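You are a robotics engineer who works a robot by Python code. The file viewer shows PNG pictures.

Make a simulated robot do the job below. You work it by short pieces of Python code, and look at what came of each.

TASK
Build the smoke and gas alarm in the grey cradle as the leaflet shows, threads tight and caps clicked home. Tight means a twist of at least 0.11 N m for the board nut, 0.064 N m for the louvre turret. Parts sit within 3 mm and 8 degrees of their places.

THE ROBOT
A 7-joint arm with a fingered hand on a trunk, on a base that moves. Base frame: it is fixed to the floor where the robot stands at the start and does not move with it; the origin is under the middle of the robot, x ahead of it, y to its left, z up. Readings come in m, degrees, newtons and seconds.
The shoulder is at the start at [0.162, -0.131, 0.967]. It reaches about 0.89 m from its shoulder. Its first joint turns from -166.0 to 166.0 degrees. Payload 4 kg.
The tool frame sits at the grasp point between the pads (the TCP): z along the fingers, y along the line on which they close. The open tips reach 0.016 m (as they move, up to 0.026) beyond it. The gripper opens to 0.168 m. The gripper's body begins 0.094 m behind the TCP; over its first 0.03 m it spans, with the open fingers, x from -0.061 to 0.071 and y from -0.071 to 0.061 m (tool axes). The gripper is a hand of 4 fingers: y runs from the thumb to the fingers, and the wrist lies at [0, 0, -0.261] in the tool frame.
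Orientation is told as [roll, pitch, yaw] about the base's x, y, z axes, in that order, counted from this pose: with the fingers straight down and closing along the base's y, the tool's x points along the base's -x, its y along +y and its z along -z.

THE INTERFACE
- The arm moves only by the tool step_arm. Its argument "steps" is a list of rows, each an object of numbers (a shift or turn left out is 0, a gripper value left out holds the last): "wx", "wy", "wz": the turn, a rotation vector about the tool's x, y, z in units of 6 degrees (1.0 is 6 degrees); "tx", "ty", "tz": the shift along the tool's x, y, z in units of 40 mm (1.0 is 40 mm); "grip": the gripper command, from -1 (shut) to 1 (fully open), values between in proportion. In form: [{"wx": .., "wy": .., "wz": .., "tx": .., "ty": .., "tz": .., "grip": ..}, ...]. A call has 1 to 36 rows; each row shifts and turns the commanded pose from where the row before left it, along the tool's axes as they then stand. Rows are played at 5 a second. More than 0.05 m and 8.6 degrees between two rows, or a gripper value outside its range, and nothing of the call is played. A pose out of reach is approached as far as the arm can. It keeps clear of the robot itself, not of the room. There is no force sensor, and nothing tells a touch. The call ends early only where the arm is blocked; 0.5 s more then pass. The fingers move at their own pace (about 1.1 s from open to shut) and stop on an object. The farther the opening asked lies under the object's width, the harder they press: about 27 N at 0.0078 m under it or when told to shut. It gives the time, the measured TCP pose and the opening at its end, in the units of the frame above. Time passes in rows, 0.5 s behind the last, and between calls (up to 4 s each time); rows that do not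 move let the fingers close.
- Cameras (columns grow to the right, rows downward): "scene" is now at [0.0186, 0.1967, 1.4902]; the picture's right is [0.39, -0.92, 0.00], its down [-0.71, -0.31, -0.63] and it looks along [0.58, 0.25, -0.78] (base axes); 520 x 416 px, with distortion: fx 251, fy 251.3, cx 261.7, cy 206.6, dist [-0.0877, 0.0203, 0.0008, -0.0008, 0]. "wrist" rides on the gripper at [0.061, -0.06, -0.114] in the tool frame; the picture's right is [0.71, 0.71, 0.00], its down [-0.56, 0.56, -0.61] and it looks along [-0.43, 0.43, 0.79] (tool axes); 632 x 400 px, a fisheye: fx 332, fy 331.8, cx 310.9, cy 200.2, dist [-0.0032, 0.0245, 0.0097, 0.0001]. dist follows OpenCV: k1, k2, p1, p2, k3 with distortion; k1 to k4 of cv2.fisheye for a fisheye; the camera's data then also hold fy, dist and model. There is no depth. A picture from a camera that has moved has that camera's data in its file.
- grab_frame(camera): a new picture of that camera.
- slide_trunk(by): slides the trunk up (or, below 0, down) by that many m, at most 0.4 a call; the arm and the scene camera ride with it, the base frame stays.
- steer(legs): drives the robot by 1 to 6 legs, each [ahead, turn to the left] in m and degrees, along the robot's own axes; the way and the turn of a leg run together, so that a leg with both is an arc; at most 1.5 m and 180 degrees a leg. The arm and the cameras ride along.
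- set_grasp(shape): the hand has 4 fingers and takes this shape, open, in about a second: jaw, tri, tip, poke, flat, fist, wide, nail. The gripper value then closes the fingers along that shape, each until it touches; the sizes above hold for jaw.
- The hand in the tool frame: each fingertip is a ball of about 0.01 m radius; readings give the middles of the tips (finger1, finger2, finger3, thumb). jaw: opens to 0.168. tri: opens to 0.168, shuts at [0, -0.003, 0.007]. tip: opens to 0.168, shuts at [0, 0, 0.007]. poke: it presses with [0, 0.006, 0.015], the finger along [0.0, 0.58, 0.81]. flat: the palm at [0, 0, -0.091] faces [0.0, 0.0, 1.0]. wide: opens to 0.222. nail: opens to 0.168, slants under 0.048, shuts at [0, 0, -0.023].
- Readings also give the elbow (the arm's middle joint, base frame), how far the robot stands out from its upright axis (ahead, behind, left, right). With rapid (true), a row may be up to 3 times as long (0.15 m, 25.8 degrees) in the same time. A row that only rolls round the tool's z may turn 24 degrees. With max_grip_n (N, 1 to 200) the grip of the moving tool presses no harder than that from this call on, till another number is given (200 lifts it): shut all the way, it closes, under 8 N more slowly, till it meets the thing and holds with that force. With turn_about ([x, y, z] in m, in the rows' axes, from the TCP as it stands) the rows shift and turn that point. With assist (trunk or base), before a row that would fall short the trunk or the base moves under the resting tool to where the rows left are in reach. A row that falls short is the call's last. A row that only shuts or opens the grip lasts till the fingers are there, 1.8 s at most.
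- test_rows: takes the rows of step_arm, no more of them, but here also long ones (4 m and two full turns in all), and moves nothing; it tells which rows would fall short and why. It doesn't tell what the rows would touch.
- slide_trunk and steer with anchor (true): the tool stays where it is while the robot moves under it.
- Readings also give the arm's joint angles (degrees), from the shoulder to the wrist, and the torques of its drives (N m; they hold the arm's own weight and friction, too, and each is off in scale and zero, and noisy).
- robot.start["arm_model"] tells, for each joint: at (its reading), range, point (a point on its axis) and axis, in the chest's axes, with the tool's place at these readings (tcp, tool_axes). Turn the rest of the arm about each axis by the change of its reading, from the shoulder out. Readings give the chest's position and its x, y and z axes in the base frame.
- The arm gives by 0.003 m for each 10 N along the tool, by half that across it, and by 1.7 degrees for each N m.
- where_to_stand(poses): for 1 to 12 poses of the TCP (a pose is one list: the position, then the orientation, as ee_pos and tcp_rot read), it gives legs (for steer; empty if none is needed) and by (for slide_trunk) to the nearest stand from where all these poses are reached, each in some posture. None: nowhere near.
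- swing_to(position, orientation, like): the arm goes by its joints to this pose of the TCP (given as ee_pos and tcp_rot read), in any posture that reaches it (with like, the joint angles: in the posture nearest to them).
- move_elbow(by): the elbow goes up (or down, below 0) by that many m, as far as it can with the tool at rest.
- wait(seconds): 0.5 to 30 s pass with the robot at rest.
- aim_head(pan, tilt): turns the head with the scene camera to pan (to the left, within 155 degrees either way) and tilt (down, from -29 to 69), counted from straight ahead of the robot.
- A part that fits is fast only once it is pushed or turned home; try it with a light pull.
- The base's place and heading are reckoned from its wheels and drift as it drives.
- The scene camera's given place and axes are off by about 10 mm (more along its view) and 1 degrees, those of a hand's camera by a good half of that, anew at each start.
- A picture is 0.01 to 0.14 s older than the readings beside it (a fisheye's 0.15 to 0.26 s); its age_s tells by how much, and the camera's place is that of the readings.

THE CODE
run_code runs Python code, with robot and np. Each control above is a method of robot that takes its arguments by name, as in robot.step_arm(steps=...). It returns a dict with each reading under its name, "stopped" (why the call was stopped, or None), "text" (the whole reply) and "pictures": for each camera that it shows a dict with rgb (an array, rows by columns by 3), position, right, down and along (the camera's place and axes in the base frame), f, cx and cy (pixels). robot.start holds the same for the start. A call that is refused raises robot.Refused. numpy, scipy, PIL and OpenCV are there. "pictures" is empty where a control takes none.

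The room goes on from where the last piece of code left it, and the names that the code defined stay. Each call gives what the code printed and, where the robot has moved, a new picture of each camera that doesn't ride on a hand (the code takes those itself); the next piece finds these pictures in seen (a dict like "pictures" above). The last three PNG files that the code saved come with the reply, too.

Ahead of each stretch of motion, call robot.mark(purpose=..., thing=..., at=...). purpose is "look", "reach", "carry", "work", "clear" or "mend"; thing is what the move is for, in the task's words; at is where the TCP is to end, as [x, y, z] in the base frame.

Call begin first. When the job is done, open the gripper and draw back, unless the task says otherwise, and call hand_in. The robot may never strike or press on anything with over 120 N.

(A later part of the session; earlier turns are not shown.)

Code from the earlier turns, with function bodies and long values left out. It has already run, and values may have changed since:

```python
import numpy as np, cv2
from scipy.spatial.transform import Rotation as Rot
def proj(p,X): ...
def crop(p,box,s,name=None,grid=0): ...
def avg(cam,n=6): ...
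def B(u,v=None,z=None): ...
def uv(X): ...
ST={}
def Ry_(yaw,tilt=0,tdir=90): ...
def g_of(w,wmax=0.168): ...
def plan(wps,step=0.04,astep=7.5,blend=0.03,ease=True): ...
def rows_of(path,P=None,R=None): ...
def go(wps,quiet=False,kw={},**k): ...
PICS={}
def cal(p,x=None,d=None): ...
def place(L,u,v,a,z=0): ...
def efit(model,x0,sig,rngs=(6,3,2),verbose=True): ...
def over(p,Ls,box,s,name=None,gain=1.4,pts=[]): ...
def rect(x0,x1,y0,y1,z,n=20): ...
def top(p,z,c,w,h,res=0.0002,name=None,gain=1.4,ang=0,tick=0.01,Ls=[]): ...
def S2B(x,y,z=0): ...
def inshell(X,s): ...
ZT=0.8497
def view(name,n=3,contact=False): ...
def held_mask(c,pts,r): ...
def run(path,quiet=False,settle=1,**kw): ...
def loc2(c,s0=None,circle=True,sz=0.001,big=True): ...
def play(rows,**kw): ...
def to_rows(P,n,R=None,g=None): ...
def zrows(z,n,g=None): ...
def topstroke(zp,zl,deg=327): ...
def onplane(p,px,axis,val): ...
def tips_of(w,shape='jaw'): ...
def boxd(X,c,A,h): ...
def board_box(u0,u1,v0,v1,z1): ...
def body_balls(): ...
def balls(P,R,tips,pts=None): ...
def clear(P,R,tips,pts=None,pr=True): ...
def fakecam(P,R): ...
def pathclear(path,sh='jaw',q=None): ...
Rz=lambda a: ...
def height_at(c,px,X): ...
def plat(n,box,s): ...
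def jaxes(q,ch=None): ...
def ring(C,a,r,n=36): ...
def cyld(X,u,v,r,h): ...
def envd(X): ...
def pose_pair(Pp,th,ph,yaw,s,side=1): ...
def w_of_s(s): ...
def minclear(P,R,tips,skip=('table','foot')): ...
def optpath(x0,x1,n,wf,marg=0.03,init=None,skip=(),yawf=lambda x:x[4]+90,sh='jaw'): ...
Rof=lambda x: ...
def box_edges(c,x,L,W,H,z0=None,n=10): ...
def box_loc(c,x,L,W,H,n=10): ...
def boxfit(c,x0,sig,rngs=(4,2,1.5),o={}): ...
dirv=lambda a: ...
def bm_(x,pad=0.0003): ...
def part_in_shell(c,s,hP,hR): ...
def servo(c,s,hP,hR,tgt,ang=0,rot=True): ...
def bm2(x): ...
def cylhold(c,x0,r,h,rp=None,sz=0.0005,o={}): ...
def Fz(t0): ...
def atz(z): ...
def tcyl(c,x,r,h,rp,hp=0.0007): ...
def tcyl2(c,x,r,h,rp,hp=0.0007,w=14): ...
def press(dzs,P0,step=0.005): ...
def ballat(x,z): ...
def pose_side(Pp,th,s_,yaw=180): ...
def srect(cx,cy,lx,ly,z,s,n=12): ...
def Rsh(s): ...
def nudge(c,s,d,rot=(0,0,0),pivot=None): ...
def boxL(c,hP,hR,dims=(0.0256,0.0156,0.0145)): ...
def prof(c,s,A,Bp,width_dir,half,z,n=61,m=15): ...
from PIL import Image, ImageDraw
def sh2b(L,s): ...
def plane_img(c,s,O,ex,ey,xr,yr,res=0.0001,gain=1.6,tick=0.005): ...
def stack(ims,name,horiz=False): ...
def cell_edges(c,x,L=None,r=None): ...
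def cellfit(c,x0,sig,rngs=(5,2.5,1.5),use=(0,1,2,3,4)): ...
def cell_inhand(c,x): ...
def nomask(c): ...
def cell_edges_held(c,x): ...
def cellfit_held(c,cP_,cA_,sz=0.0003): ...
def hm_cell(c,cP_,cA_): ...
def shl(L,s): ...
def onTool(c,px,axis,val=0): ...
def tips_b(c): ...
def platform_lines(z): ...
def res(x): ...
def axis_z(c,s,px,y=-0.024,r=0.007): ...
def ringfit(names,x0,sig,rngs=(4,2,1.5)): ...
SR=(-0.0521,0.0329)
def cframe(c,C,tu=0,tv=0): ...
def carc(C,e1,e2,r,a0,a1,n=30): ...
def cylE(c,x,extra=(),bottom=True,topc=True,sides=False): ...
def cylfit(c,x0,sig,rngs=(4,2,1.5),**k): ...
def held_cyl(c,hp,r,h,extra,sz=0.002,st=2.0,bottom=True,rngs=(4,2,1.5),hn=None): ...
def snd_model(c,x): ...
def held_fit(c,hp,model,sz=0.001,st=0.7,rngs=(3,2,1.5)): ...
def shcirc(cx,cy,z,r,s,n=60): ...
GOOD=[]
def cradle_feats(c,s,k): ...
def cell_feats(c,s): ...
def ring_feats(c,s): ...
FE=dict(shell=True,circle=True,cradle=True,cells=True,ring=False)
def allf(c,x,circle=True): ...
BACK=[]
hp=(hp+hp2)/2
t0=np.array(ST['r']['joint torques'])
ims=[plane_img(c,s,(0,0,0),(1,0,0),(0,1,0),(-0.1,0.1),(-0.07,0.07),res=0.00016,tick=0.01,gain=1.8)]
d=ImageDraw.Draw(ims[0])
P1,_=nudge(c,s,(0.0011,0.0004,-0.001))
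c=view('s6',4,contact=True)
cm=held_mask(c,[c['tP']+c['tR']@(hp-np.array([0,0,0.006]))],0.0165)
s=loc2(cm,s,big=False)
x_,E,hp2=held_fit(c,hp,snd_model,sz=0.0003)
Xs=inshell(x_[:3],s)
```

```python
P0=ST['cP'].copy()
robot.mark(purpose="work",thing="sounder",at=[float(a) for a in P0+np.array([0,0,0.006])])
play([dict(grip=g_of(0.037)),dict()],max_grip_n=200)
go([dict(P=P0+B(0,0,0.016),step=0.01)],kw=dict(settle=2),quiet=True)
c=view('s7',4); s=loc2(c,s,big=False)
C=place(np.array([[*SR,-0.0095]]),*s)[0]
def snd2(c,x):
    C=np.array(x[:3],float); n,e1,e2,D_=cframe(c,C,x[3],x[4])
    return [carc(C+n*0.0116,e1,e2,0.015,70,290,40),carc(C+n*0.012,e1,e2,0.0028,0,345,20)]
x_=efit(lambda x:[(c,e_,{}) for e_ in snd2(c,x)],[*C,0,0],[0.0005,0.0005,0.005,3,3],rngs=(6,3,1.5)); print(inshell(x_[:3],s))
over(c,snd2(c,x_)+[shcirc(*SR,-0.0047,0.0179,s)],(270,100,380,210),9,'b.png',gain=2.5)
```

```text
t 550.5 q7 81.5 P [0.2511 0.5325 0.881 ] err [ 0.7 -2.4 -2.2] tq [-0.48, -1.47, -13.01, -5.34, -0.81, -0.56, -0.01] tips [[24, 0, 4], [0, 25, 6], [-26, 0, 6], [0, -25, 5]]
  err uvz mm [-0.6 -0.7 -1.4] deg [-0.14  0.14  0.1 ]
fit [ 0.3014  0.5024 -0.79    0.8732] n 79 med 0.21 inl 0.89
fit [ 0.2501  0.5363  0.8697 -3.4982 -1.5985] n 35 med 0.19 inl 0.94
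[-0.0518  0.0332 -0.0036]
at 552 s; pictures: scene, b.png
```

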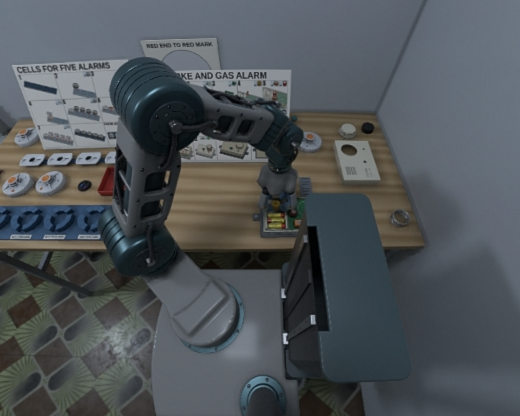

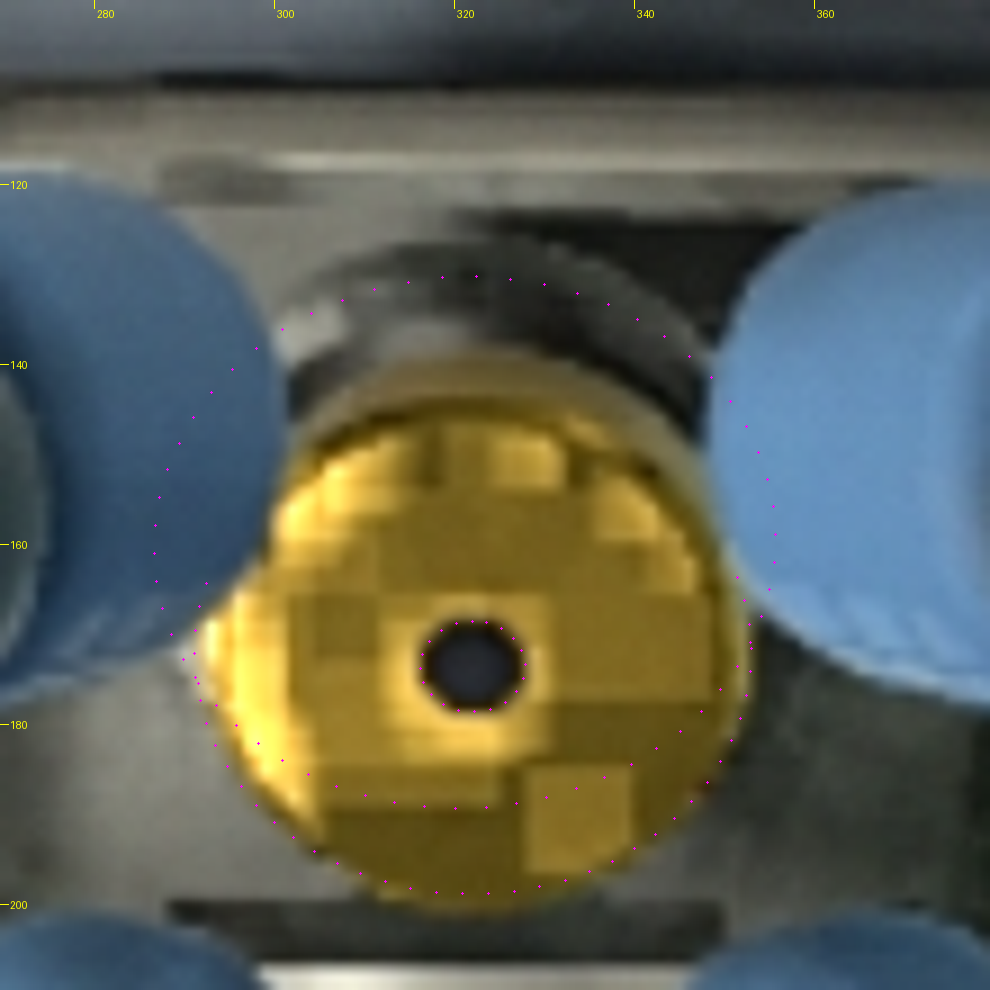

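```python
def snd3(c,x):
    C=np.array(x[:3],float); n,e1,e2,D_=cframe(c,C,x[3],x[4])
    return [carc(C+n*0.0113,e1,e2,0.015,80,280,40),carc(C+n*0.012,e1,e2,0.0028,0,345,20),carc(C+n*0.0003,e1,e2,0.015,-50,50,20)]
C=place(np.array([[SR[0],SR[1]-0.003,-0.007]]),*s)[0]
for tu in (-8,-12,-16):
    x_=efit(lambda x:[(c,e_,{}) for e_ in snd3(c,x)],[*C,tu,0],[0.005,0.005,0.002,10,5],rngs=(4,2,1.5)); print(inshell(x_[:3],s))
over(c,snd3(c,x_)+[shcirc(*SR,-0.0047,0.0156,s)],(270,100,380,210),9,'b.png',gain=2.5); print(inshell(uv(c['tP']),s),ST['r']['fingertips'])
```

```text
fit [  0.2508   0.533    0.868  -13.1412  -4.9203] n 55 med 0.17 inl 0.98
[-0.051   0.0299 -0.0052]
fit [  0.2508   0.533    0.868  -13.1944  -4.9297] n 55 med 0.19 inl 0.98
[-0.051   0.0299 -0.0052]
fit [  0.2508   0.533    0.868  -13.2311  -4.9369] n 55 med 0.19 inl 0.98
[-0.051   0.0299 -0.0052]
[-0.052   0.0319  0.0257] [[0.0279, -0.0012, 0.005], [0.0003, 0.028, 0.0069], [-0.0267, -0.0002, 0.0073], [-0.0006, -0.0281, 0.0067]]
at 552 s; pictures: b.png
```

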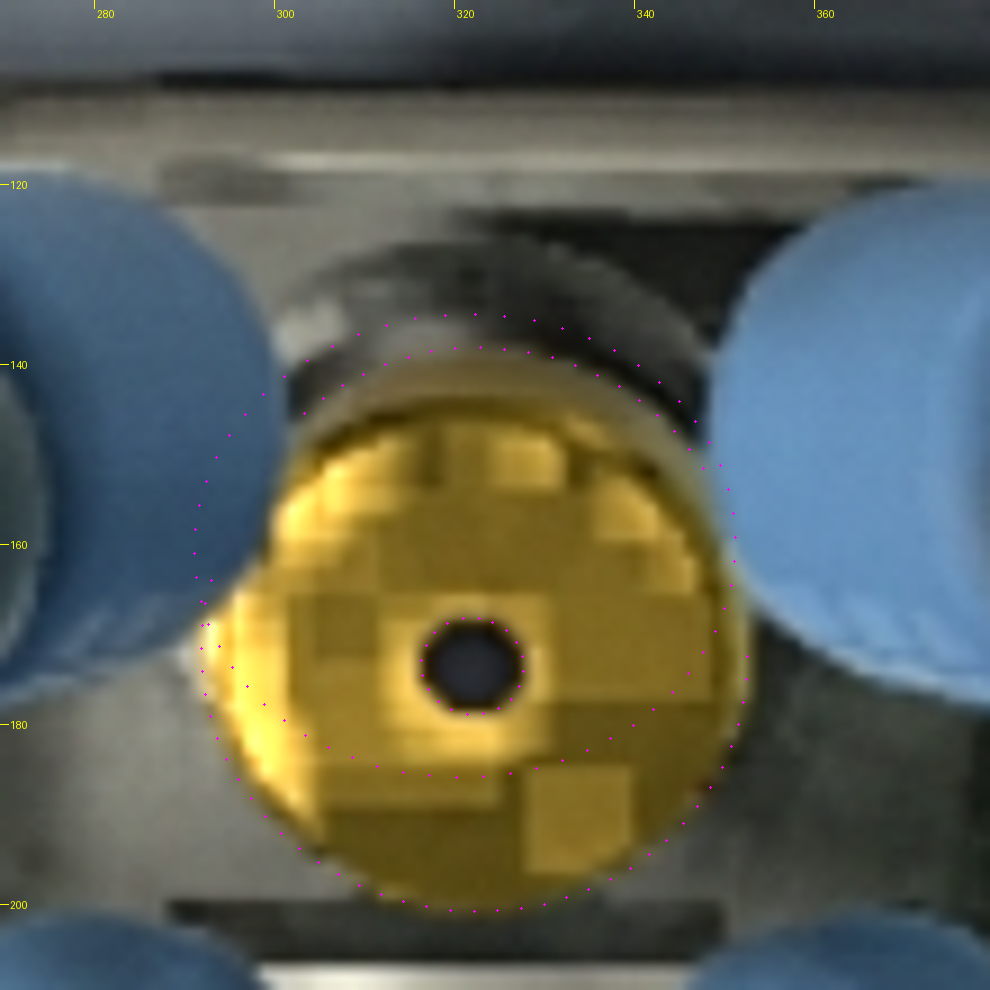

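```python
robot.mark(purpose="mend",thing="sounder",at=[float(a) for a in B(*S2B(SR[0],SR[1],0.02))])
T=inshell(uv(c['tP']),s)
P1,_=nudge(c,s,(-0.0513-T[0],0.0305-T[1],0.033-T[2]))
go([dict(P=P1)],kw=dict(settle=0),quiet=True,ease=False)
play([dict(grip=-1),dict()],max_grip_n=200)
t0=np.array(ST['r']['joint torques'])
go([dict(P=P1+np.array([0,0,-0.0085]),step=0.004)],kw=dict(settle=1),quiet=True); print(Fz(t0))
go([dict(P=P1+B(-0.0012,0.0042,-0.0105),step=0.002)],kw=dict(settle=1),quiet=True,ease=False); print(Fz(t0))
go([dict(P=P1+B(-0.001,0.003,-0.0185),step=0.004)],kw=dict(settle=1),quiet=True); print(Fz(t0))
c=view('s8',3,contact=True); s=loc2(c,s,big=False); print(inshell(uv(c['tP']),s),ST['r']['fingertips'])
```

```text
err uvz mm [ 2.   0.6 -2.3] deg [-0.14  0.14  0.1 ]
t 554.4 q7 81.5 P [0.2527 0.534  0.9043] err [ 1.7  0.5 -2.3] tq [0.15, -0.14, -12.73, -4.76, 0.01, 0.0, 0.0] tips [[12, 0, 8], [1, 9, 8], [-10, 0, 9], [0, -8, 8]]
  err uvz mm [0.3 1.3 0.3] deg [-0.07  0.07  0.1 ]
[-0.4  0.5  7. ]
  err uvz mm [-0.5 -0.6 -1.6] deg [-0.14  0.14  0.1 ]
[ 0.2 -0.  -0.1]
  err uvz mm [-1.2  2.2  5.7] deg [-0.    0.14  0.2 ]
[-2.8  0.7 21.3]
fit [ 0.3003  0.5037 -0.6404  0.8716] n 131 med 0.22 inl 0.85
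[-0.0523  0.0353  0.0222] [[0.0104, 0.0009, 0.0071], [-0.0002, 0.0083, 0.0084], [-0.0103, 0.0005, 0.0086], [0.0, -0.0079, 0.0074]]
at 558 s; pictures: scene
```

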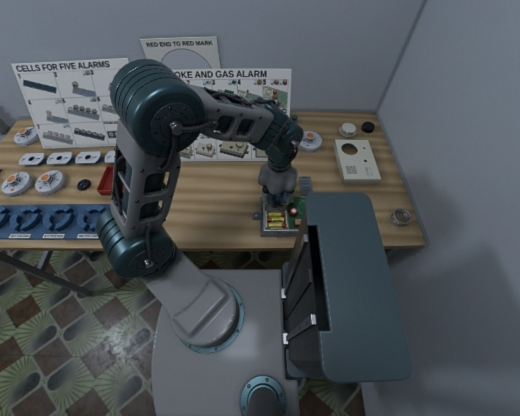

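```python
robot.mark(purpose="clear",thing="sounder",at=[float(a) for a in P1+np.array([0,0,0.02])])
go([dict(P=P1+B(-0.001,0.003,0.0),step=0.015),dict(P=P1+B(-0.004,0.003,0.022),g=g_of(0.075))],kw=dict(settle=2),quiet=True)
c=view('s9',5); s=loc2(c,s,big=False)
C=place(np.array([[*SR,-0.0095]]),*s)[0]
x_=efit(lambda x:[(c,e_,{}) for e_ in snd2(c,x)],[*C,0,0],[0.0004,0.0004,0.005,3,3],rngs=(4,2,1.5)); print(inshell(x_[:3],s))
over(c,snd2(c,x_)+[shcirc(*SR,-0.0047,0.0179,s)],(270,80,390,190),9,'b.png',gain=2)
sc=avg('scene',6)
top(sc,ZT+0.008,(-0.42,0.63),0.2,0.16,res=0.0002,name='a.png',gain=1.4,tick=0.01)
```

```text
err uvz mm [-0.1  0.5 -2. ] deg [-0.07  0.07  0.1 ]
fit [ 0.3013  0.5022 -0.2402  0.8726] n 168 med 0.28 inl 0.93
fit [0.2497 0.5354 0.8629 2.0168 1.2081] n 58 med 0.15 inl 0.98
[-0.0518  0.0329 -0.0097]
at 560 s; pictures: scene, b.png, a.png
```

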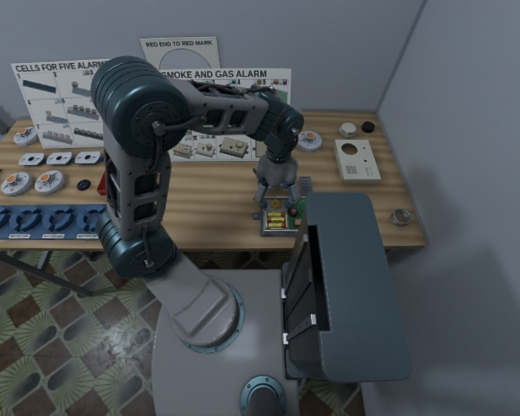

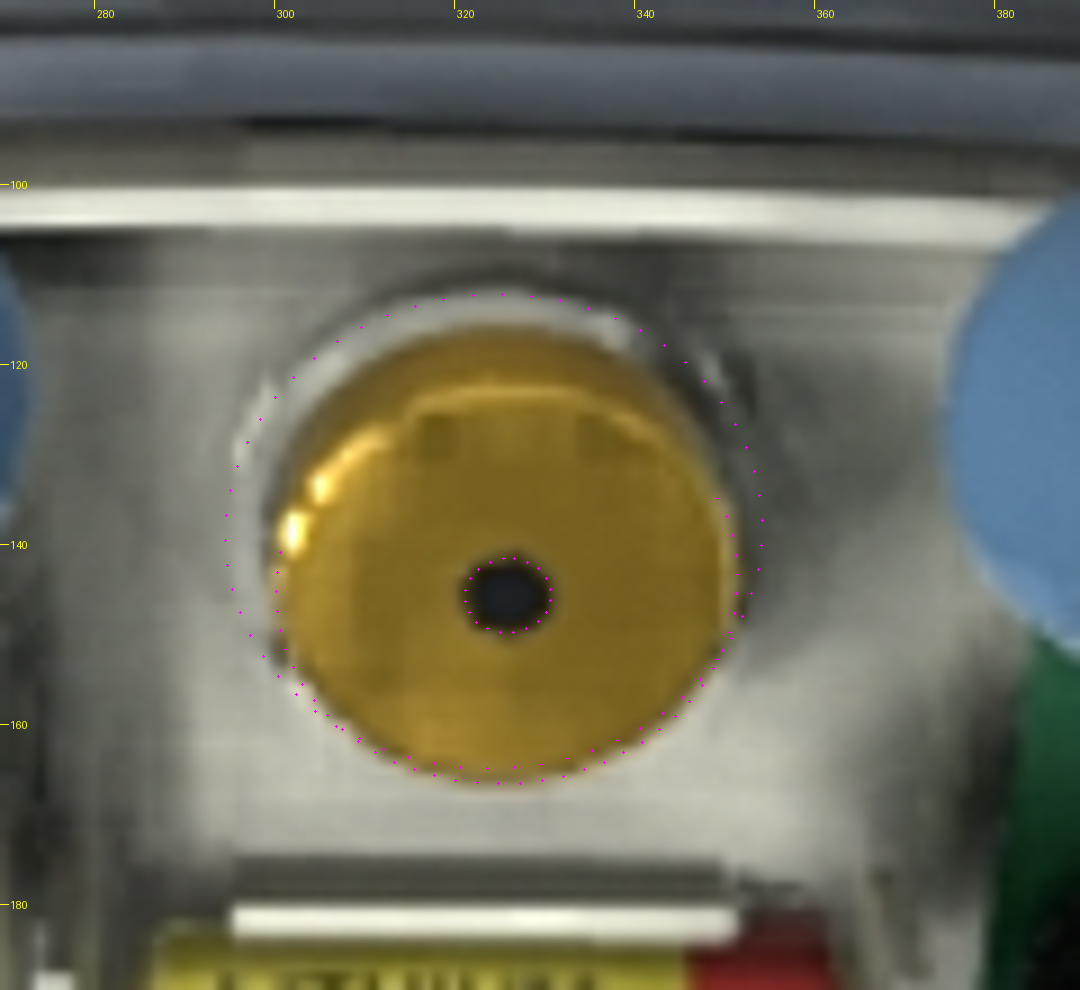

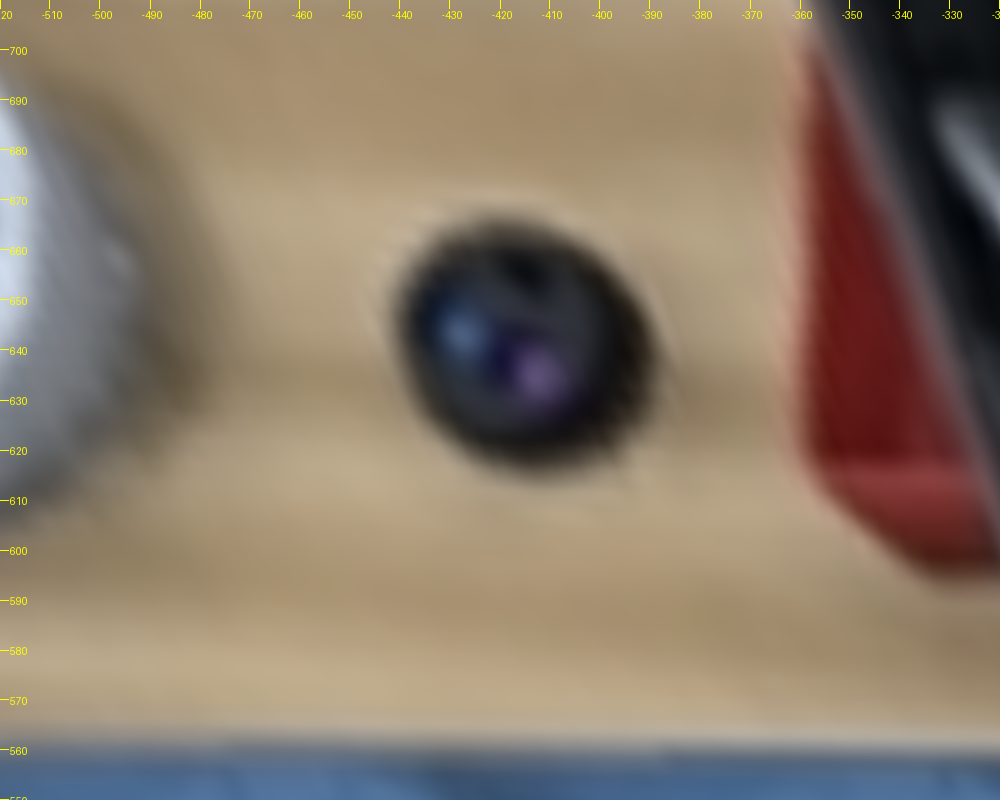

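```python
Ph=B(-0.414,0.634,0.918)
path=plan([dict(P=B(0.17,0.56,0.95),R=Ry_(195)),dict(P=Ph+B(0.04,-0.005,0.03),R=Ry_(342),g=g_of(0.075)),dict(P=Ph,R=Ry_(345),g=g_of(0.075),step=0.02)])
print(len(path)); print(robot.test_rows(steps=rows_of(path)[:36])['text'][:100]); pathclear(path)
robot.mark(purpose="reach",thing="chamber floor",at=[float(a) for a in B(-0.414,0.634,0.868)])
run(path,settle=2,max_grip_n=200)
c=view('f1',6); crop(c,(0,0,632,400),2,'a.png'); q=dict(c); q['rgb']=np.clip(c['rgb']*3,0,255); crop(q,(260,70,390,200),8,'b.png',grid=10)
```

```text
27
every row is in reach
fingertips at the last pose, as now bent (base frame): [[0.111, 0.753, 0.91], 
27 rows {'l1': (115.2, 'finger2', 14), 'l2': (146.9, 'finger2', 26), 'wall': (304.2, 'finger2', 26), 'rwall': (401.0, 'finger2', 0), 'foot': (118.1, 'finger2', 14), 'rib': (128.2, 'finger1', 9), 'table': (49.5, 'finger1', 26), 'greycap': (200.0, 'finger2', 17), 'lens': (175.4, 'finger2', 16)} q end [19. 27. 49. 61.  0. 70. 12.] 0.0
t 565.4 uvz [-0.4137  0.6346  0.9184] rot [0.2, 0.1, -15.1] w 0.0744 jaw stop None
  q [20.9, 25.4, 48.7, 61.9, -0.3, 69.3, 13.1] tq [0.41, -0.4, -18.54, -5.61, 0.1, 0.08, -0.02] chestz 1.0987 base [0.1439 0.204 ] 134.3
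  err uvz mm [0.3 0.6 0.4] deg [ 0.12  0.19 -0.1 ]
at 565 s; pictures: scene, a.png, b.png
```

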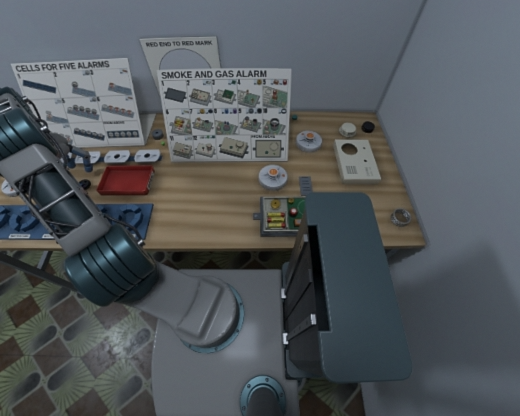

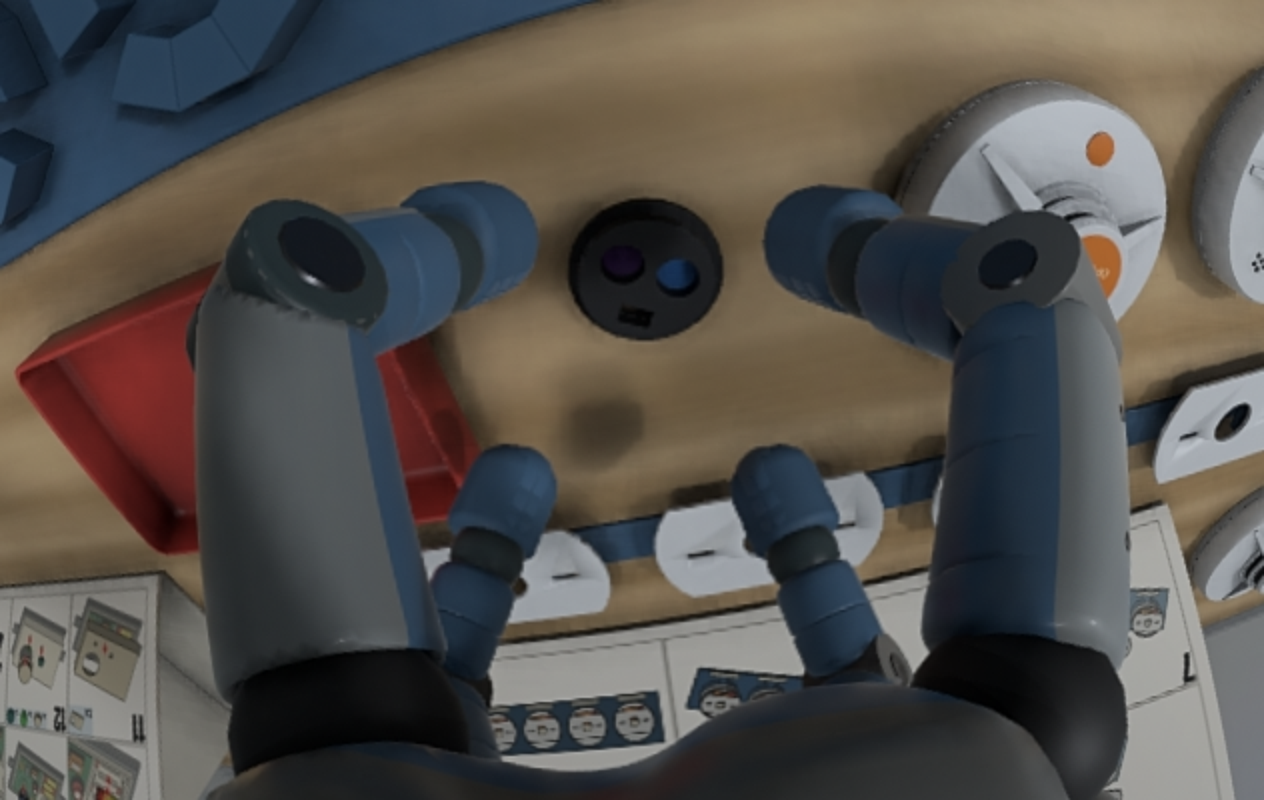

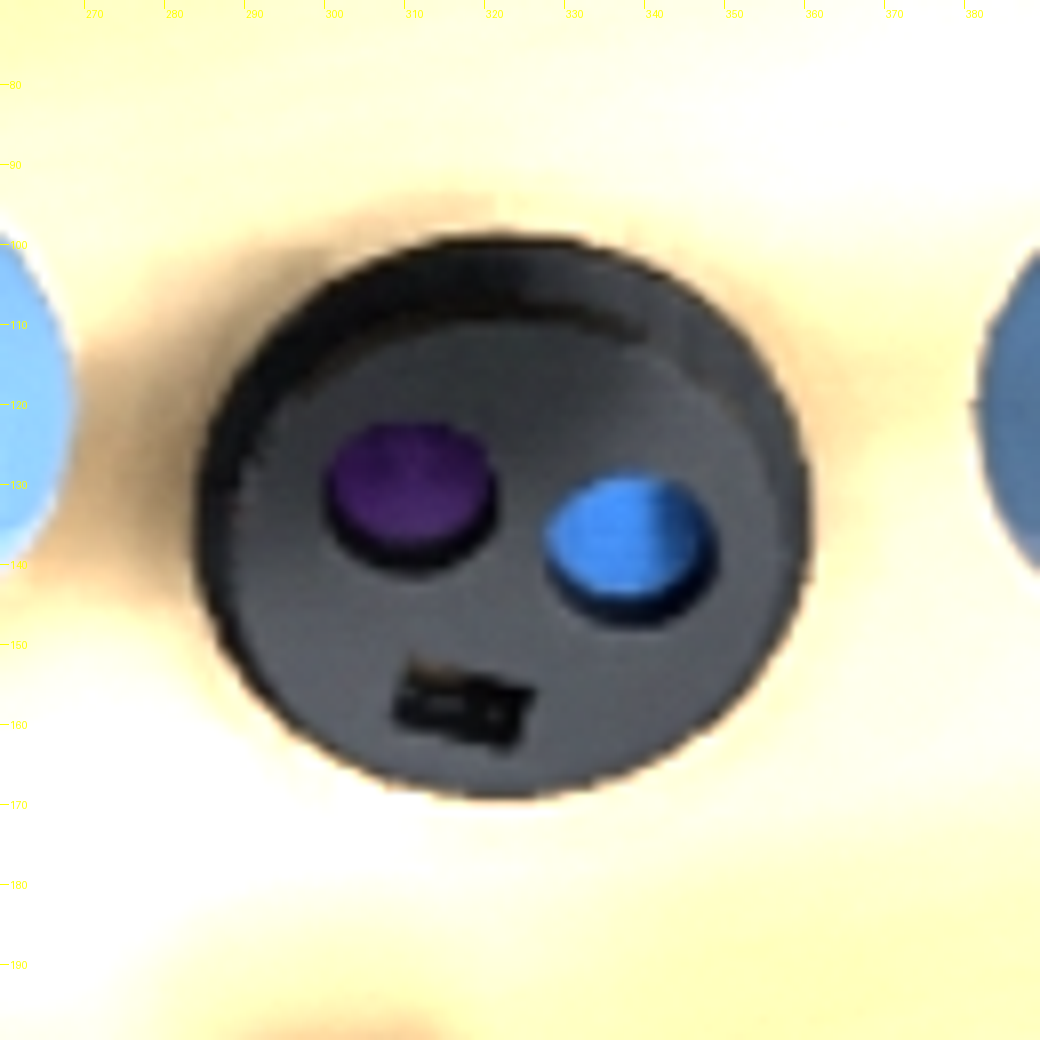

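```python
ims=[]
for h in (0.0,0.010):
    ims.append(plane_img(c,[-0.414,0.634,0,ZT],(0,0,h),(1,0,0),(0,1,0),(-0.032,0.032),(-0.032,0.032),res=0.0001,gain=3.5))
stack(ims,'a.png',True)
p=PICS['back1']; p=cal('back1'); q=np.array(proj(p,B(-0.416,0.633,ZT+0.005))).reshape(2); print(q,uv(np.array(p['position'])))
pp=dict(p); pp['rgb']=np.clip(p['rgb']*3,0,255); crop(pp,(int(q[0])-50,int(q[1])-45,int(q[0])+50,int(q[1])+45),9,'b.png',grid=10)
```

```text
[ 175.8035 -519.7169] [-0.3326  0.7223  1.049 ]
at 565 s; pictures: a.png, b.png
```

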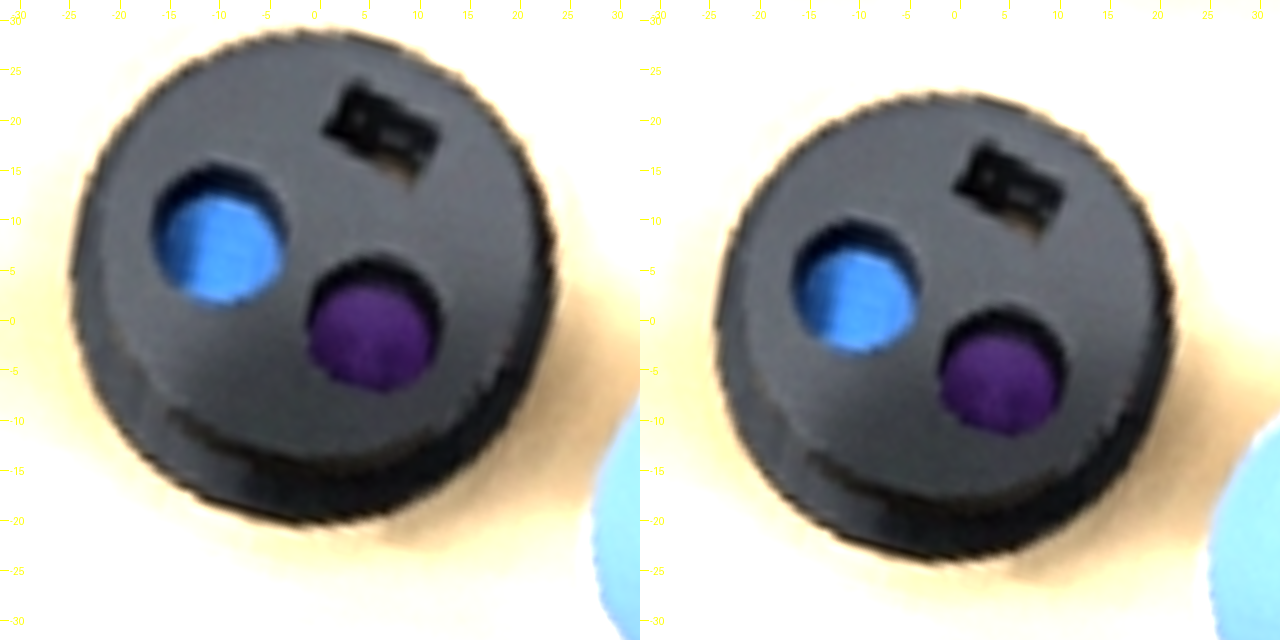

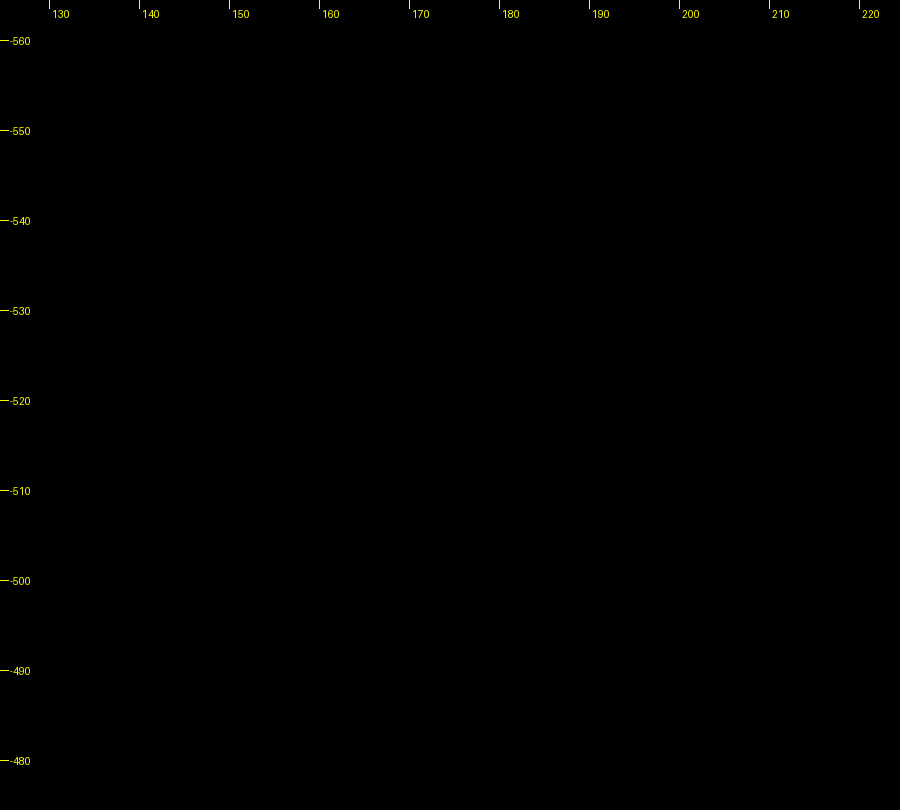

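```python
FK=np.array([0.023,0.006,0.020,0.010,0.0112,0.0102,0.0062,0.0084,0.0046,0.0064])  # R1,h1,R2,h2,key dist,key len,key wid,socket x,socket y,socket r
def floorE(c,x,K=None,parts='all'):
    """x: u,v,z0,ang (of the floor's own +x; key toward its -y),tu,tv"""
    R1,h1,R2,h2,ks,kl,kw,sx,sy,sr=FK if K is None else K
    C=np.array(x[:3],float); n,e1,e2,D_=cframe(c,C,x[4],x[5]); Rm=Rot.from_euler('xy',[x[4],x[5]],degrees=True).as_matrix()@Rot.from_euler('z',x[3],degrees=True).as_matrix()
    ex,ey=Rm[:,0],Rm[:,1]; E=[carc(C,e1,e2,R1,-68,68,40),carc(C+n*h1,e1,e2,R1,80,115,10),carc(C+n*h1,e1,e2,R1,-115,-80,10),carc(C+n*h2,e1,e2,R2,165,195,8),carc(C+n*h2,e1,e2,R2,-100,100,40)]
    for sg in (1,-1): E.append(carc(C+n*h2+sg*sx*ex+sy*ey,e1,e2,sr,0,348,30))
    for e_ in rect(-kl/2,kl/2,-ks-kw/2,-ks+kw/2,h2,8): E.append(C+np.array(e_)@Rm.T)
    return E
def lg(c,g=60):
    q=dict(c); q['rgb']=g*np.log1p(c['rgb']/4.0); return q
cl=lg(c)
xf=efit(lambda x:[(cl,e_,{}) for e_ in floorE(c,[x[0],x[1],ZT,x[2],0,0],x[3:])],[-0.4148,0.6365,149,*FK],[0.003,0.003,3,0.001,0.003,0.001,0.003,0.002,0.001,0.001,0.001,0.001,0.0005],rngs=(3,2,1.5))
over(cl,floorE(c,[xf[0],xf[1],ZT,xf[2],0,0],xf[3:]),(275,90,370,180),11,'b.png',gain=1.2)
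```

```text
fit [ -0.415    0.6371 149.5277   0.0236   0.0037   0.0206   0.0087   0.0123
   0.0098   0.0055   0.0085   0.004    0.0064] n 196 med 0.16 inl 0.97
at 565 s; pictures: b.png
```

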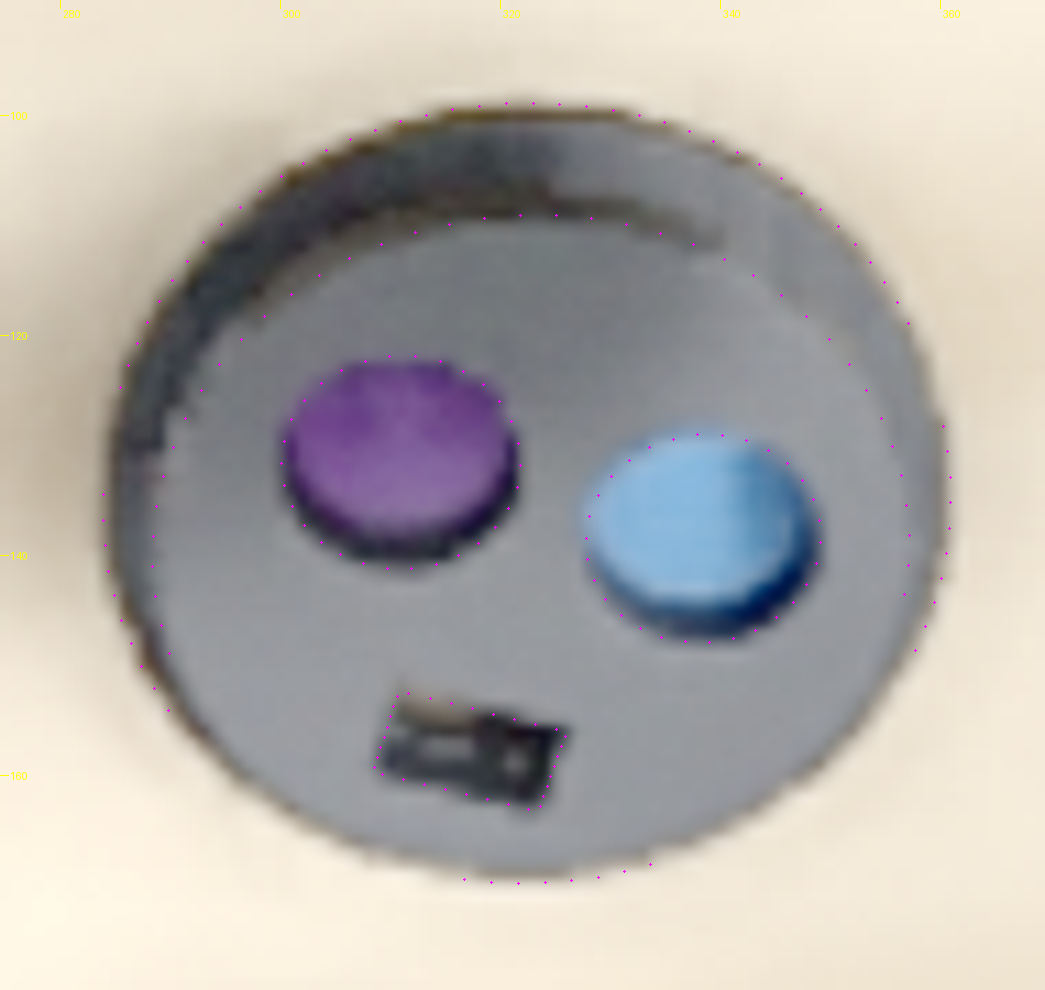

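```python
ims=[]
for nm in ['board2','board3','nail1','board4','board5','board6']:
    p=PICS[nm]; r=p['r']; print(nm,r['time_s'],r['shape'],r['grip_width'],uv(np.array(r['ee_pos'])).round(4),r['tcp_rot'],np.round(np.array(r['fingertips'])*1000).astype(int).tolist())
    pp=dict(p); pp['rgb']=np.clip(p['rgb']*1.5,0,255); im=crop(pp,(120,40,520,320),1.25); ImageDraw.Draw(im).text((5,5),nm,fill=(255,0,0)); ims.append(im)
stack([stack(ims[i:i+3],'t.png',True) for i in (0,3)],'a.png')
```

```text
board2 55.2 tip 0.0388 [0.5361 0.505  0.8702] [0.1, -0.1, -39.2] [[124, 0, -13], [-1, 28, 6], [-125, -1, -12], [0, -29, 7]]
board3 58.3 tip 0.0174 [0.5358 0.5052 0.8997] [0.1, -0.1, -39.2] [[122, 1, -11], [0, 10, 5], [-123, 0, -12], [0, -15, 5]]
nail1 62.0 nail 0.0353 [0.5358 0.5052 0.8996] [0.1, -0.1, -39.2] [[123, 0, -13], [0, 26, -24], [-123, 0, -12], [0, -27, -22]]
board4 68.2 tip 0.0319 [0.5363 0.505  0.8661] [0.1, 0.0, -39.4] [[102, 0, 3], [0, 18, 3], [-101, 0, 3], [0, -19, 3]]
board5 69.7 tip 0.0311 [0.5356 0.5052 0.8871] [0.1, 0.0, -39.4] [[98, 0, 5], [0, 18, 3], [-97, -1, 5], [0, -20, 5]]
board6 72.2 tip 0.031 [0.3504 0.4639 0.9034] [1.0, 0.6, -45.9] [[98, 0, 5], [0, 18, 3], [-97, -1, 5], [0, -20, 5]]
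at 565 s; pictures: t.png, a.png
```

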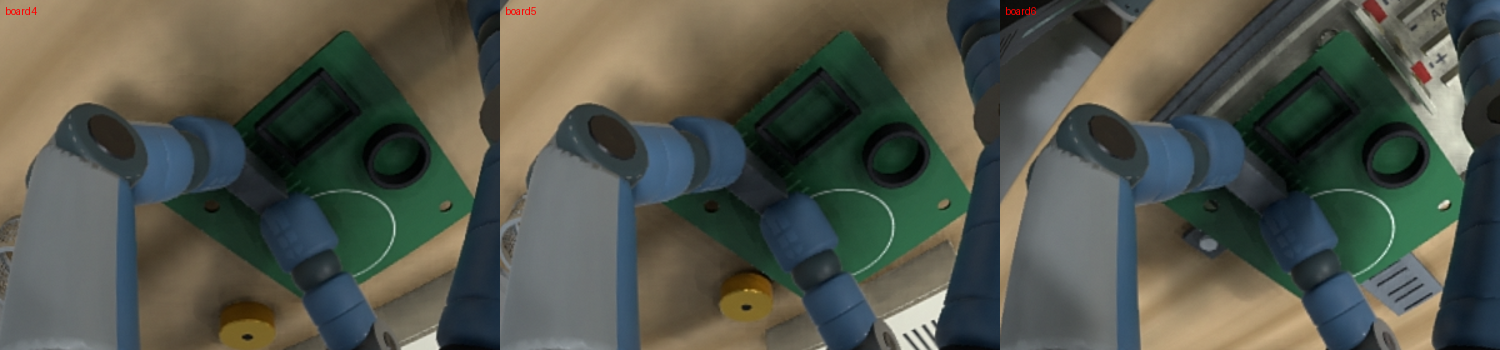

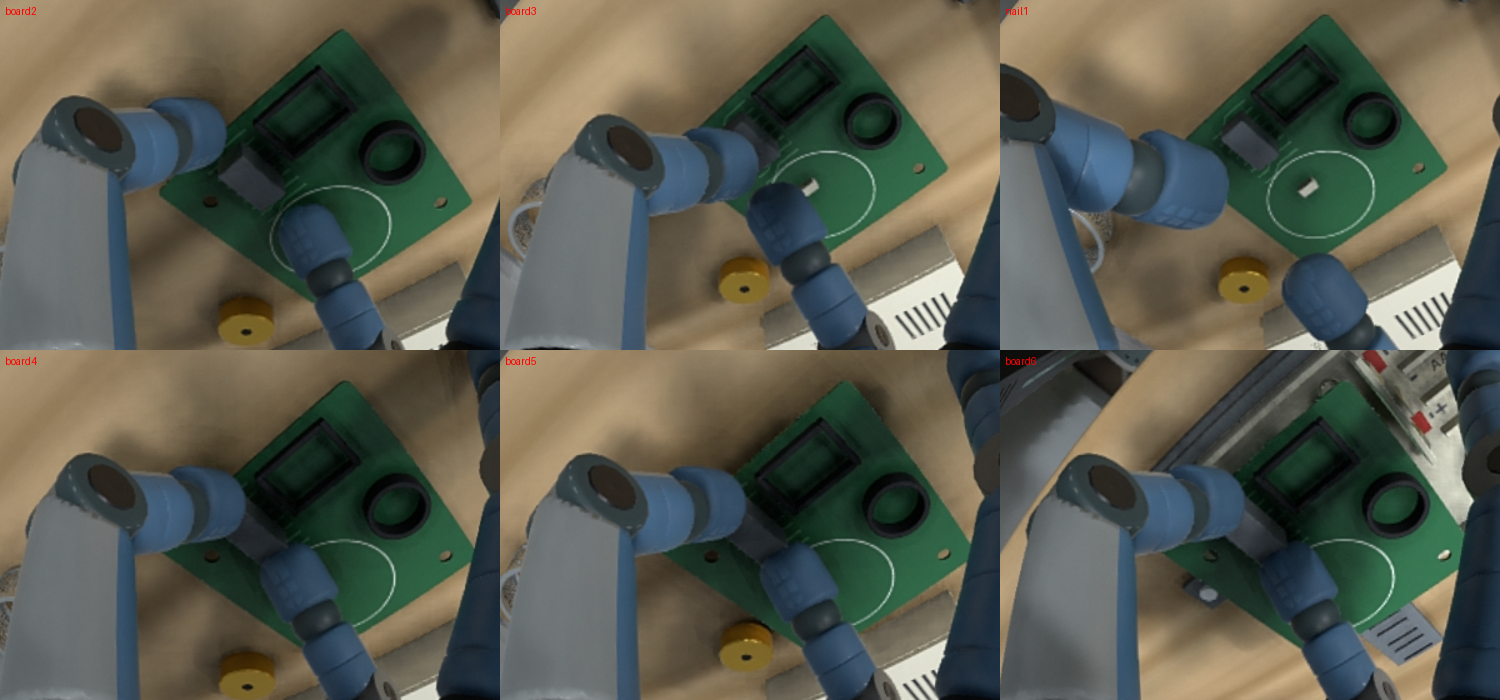

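```python
t0=np.array(ST['r']['joint torques'])
Rg=Ry_(340); Pg=B(xf[0],xf[1],0.8672)
go([dict(P=Pg+np.array([0,0,0.026]),R=Rg,g=g_of(0.052),step=0.02),dict(P=Pg+np.array([0,0,0.002]),R=Rg,step=0.009)],kw=dict(settle=2))
print(Fz(t0),ST['r']['fingertips'])
c=view('f2',8)
def gm(c,g=4.0):
    q=dict(c); q['rgb']=np.clip(c['rgb']*g,0,140); return q
c_f1=cal('f1')
def two(x):
    return [(c_f1,e_,{}) for e_ in floorE(c_f1,[x[0],x[1],ZT,x[2],0,0],x[3:13])]+[(c,e_,{}) for e_ in floorE(c,[x[13],x[14],ZT,x[2],0,0],x[3:13])]
q=dict(c); q['rgb']=np.clip(c['rgb']*4,0,255); crop(q,(255,115,395,245),8,'a.png',grid=10)
```

```text
t 567.1 uvz [-0.4139  0.6374  0.8675] rot [-0.1, 0.0, -20.1] w 0.0519 jaw stop None
  q [20.6, 25.8, 54.1, 62.4, -0.2, 63.6, 17.9] tq [0.08, -0.1, -19.21, -5.24, -0.01, 0.01, 0.01] chestz 1.0987 base [0.1439 0.204 ] 134.3
  err uvz mm [ 1.1  0.3 -1.7] deg [-0.09 -0.04 -0.1 ]
[ 0.1  0.2 -0.4] [[0.035, 0.0001, 0.0074], [-0.0003, 0.0354, 0.0063], [-0.0355, -0.0008, 0.0058], [-0.0002, -0.0346, 0.007]]
at 567 s; pictures: scene, a.png
```

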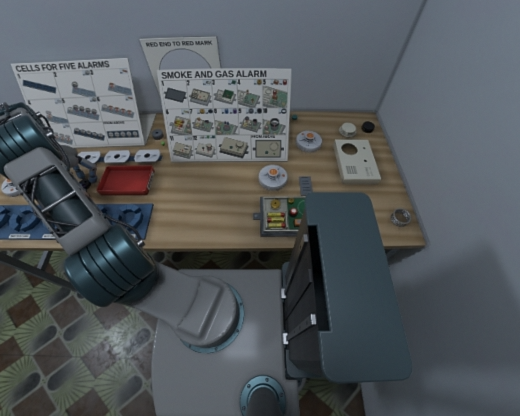

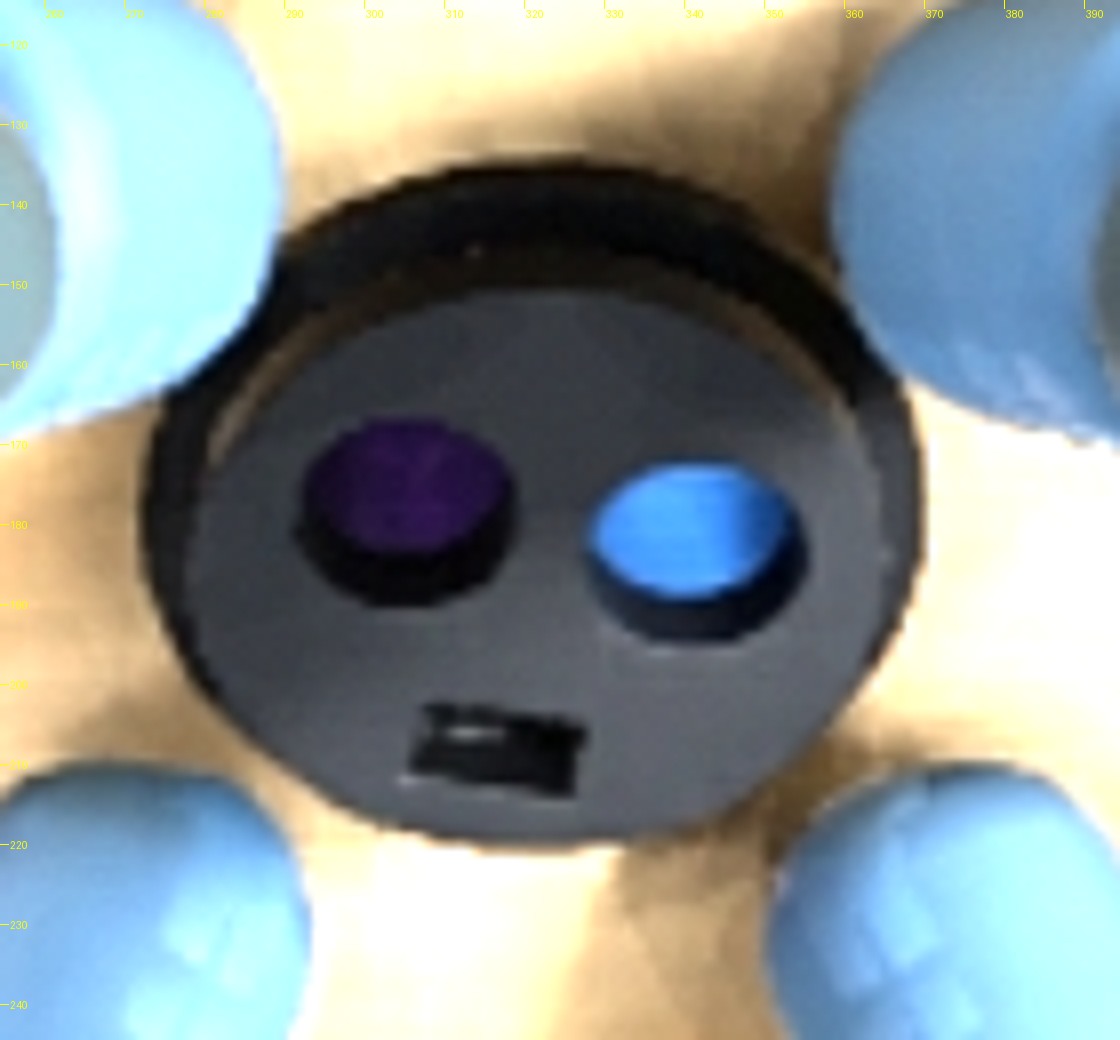

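```python
def flat_lin(c,g=3.0):
    q=dict(c); q['rgb']=c['rgb']*g; return q
c1l,c2l=flat_lin(c_f1),flat_lin(c)
def floorE2(c,x,K):
    E=floorE(c,x,K); C=np.array(x[:3],float); n,e1,e2,D_=cframe(c,C,x[4],x[5])
    return E+[carc(C+n*K[1],e1,e2,K[2],-60,60,24)]
def two(x):
    return [(c1l,e_,{}) for e_ in floorE(c_f1,[x[0],x[1],ZT,x[2],0,0],x[3:13])]+[(c2l,e_,{}) for e_ in floorE2(c,[x[13],x[14],ZT+x[15],x[2],0,0],x[3:13])]
xx=efit(two,[xf[0],xf[1],xf[2],0.0231,0.004,0.0203,0.009,0.012,0.0098,0.0058,0.0085,0.004,0.0064,xf[0]+0.0003,xf[1],0],[0.003,0.003,3,0.001,0.003,0.001,0.003,0.002,0.001,0.001,0.001,0.001,0.0005,0.003,0.003,0.002],rngs=(3,2,1.5))
over(c,floorE2(c,[xx[13],xx[14],ZT+xx[15],xx[2],0,0],xx[3:13]),(265,125,380,230),9,'b.png',gain=4)
print(c['tR'].T@(B(xx[13],xx[14],ZT+xx[15])-c['tP']))
```

```text
fit [ -0.4151   0.637  149.5501   0.0238   0.0043   0.0205   0.0094   0.012
   0.0101   0.0059   0.0086   0.0041   0.0065  -0.4137   0.6385   0.0005] n 375 med 0.15 inl 0.97
[-0.0011  0.0006  0.0187]
at 567 s; pictures: b.png
```

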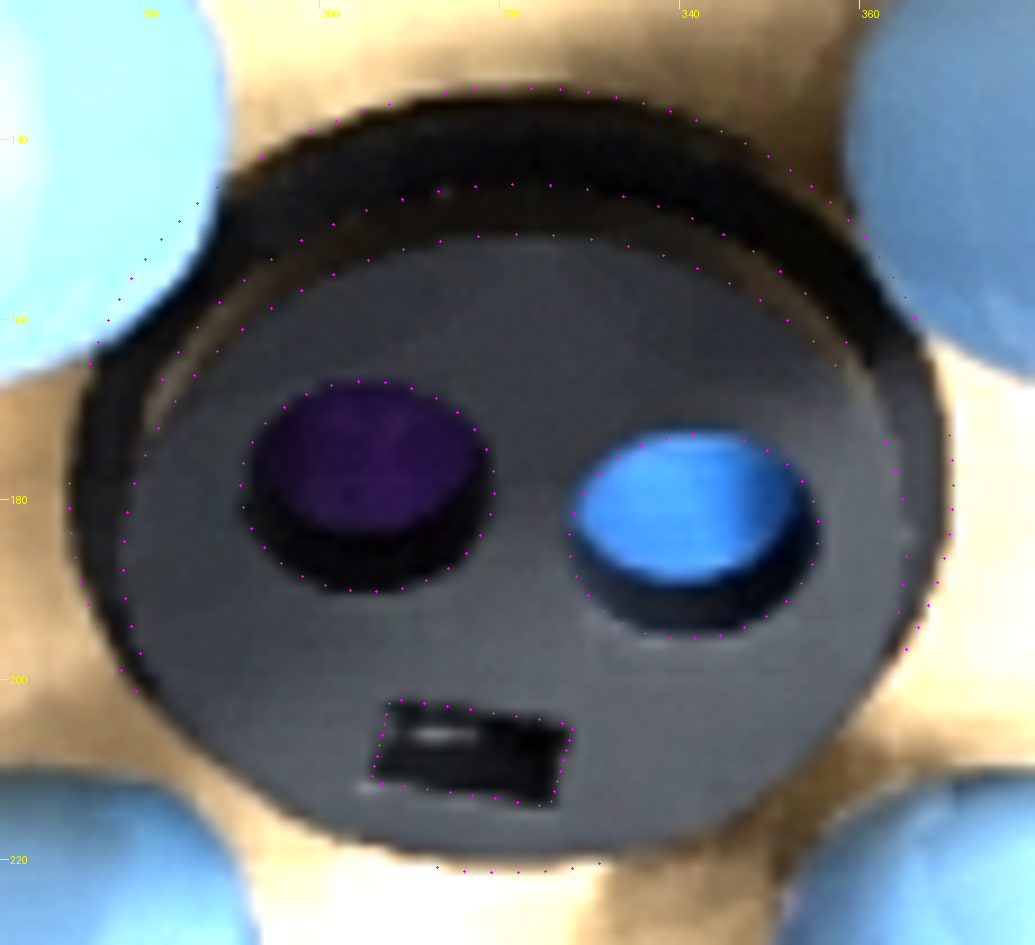

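```python
FK[:]=[0.0235,0.0043,0.0202,0.0092,0.012,0.0101,0.0059,0.0086,0.0041,0.0065]
P0=ST['cP']+c['tR']@np.array([-0.0009,0.0005,0])
go([dict(P=P0+np.array([0,0,-0.0085]),g=g_of(0.047),step=0.004)],kw=dict(settle=1),quiet=True); print(Fz(t0),ST['r']['fingertips'])
play([dict(grip=-1),dict(),dict(),dict()],max_grip_n=9); print(Fz(t0),ST['r']['grip_width'])
c0=view('f3',4,contact=True)
robot.mark(purpose="carry",thing="chamber floor",at=[float(a) for a in B(*S2B(0.0457,0.0173,0.016))])
go([dict(P=P0+np.array([0,0,0.014]),step=0.005)],kw=dict(settle=3))
c1=view('f4',6); print(ST['r']['fingertips'],ST['r']['grip_width'])
ims=[]
for p in (c0,c1):
    q=dict(p); q['rgb']=np.clip(p['rgb']*3,0,255); ims.append(crop(q,(255,115,395,245),5,grid=20))
stack(ims,'a.png',True)
```

```text
err uvz mm [0.4 0.4 4.6] deg [ 0.14  0.18 -0.  ]
[ 0.1 -1.1 12.2] [[0.0289, 0.0001, 0.0053], [0.0005, 0.0303, 0.0054], [-0.0299, -0.001, 0.0048], [0.0001, -0.0301, 0.005]]
t 569.6 q7 18.0 P [-0.4138  0.6375  0.865 ] err [ 0.6 -0.4  4.3] tq [0.8, -0.01, -12.94, -3.21, 0.07, -0.48, -0.03] tips [[28, 0, 5], [0, 29, 5], [-29, 0, 5], [0, -29, 6]]
[ 1.3 -1.8 11.9] 0.0463
t 571.7 uvz [-0.4144  0.6375  0.8827] rot [-0.1, 0.0, -20.0] w 0.0451 jaw stop None
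  q [20.9, 25.4, 52.7, 61.9, -0.2, 65.5, 17.9] tq [0.37, -0.24, -18.85, -5.55, 0.05, 0.03, -0.01] chestz 1.0998 base [0.1439 0.204 ] 134.3
  err uvz mm [ 0.1 -0.4 -0.5] deg [-0.09 -0.04 -0.  ]
[[0.0283, 0.0002, 0.005], [-0.0004, 0.0285, 0.0053], [-0.0293, 0.0, 0.0048], [0.0, -0.0292, 0.0056]] 0.0451
at 572 s; pictures: scene, a.png
```

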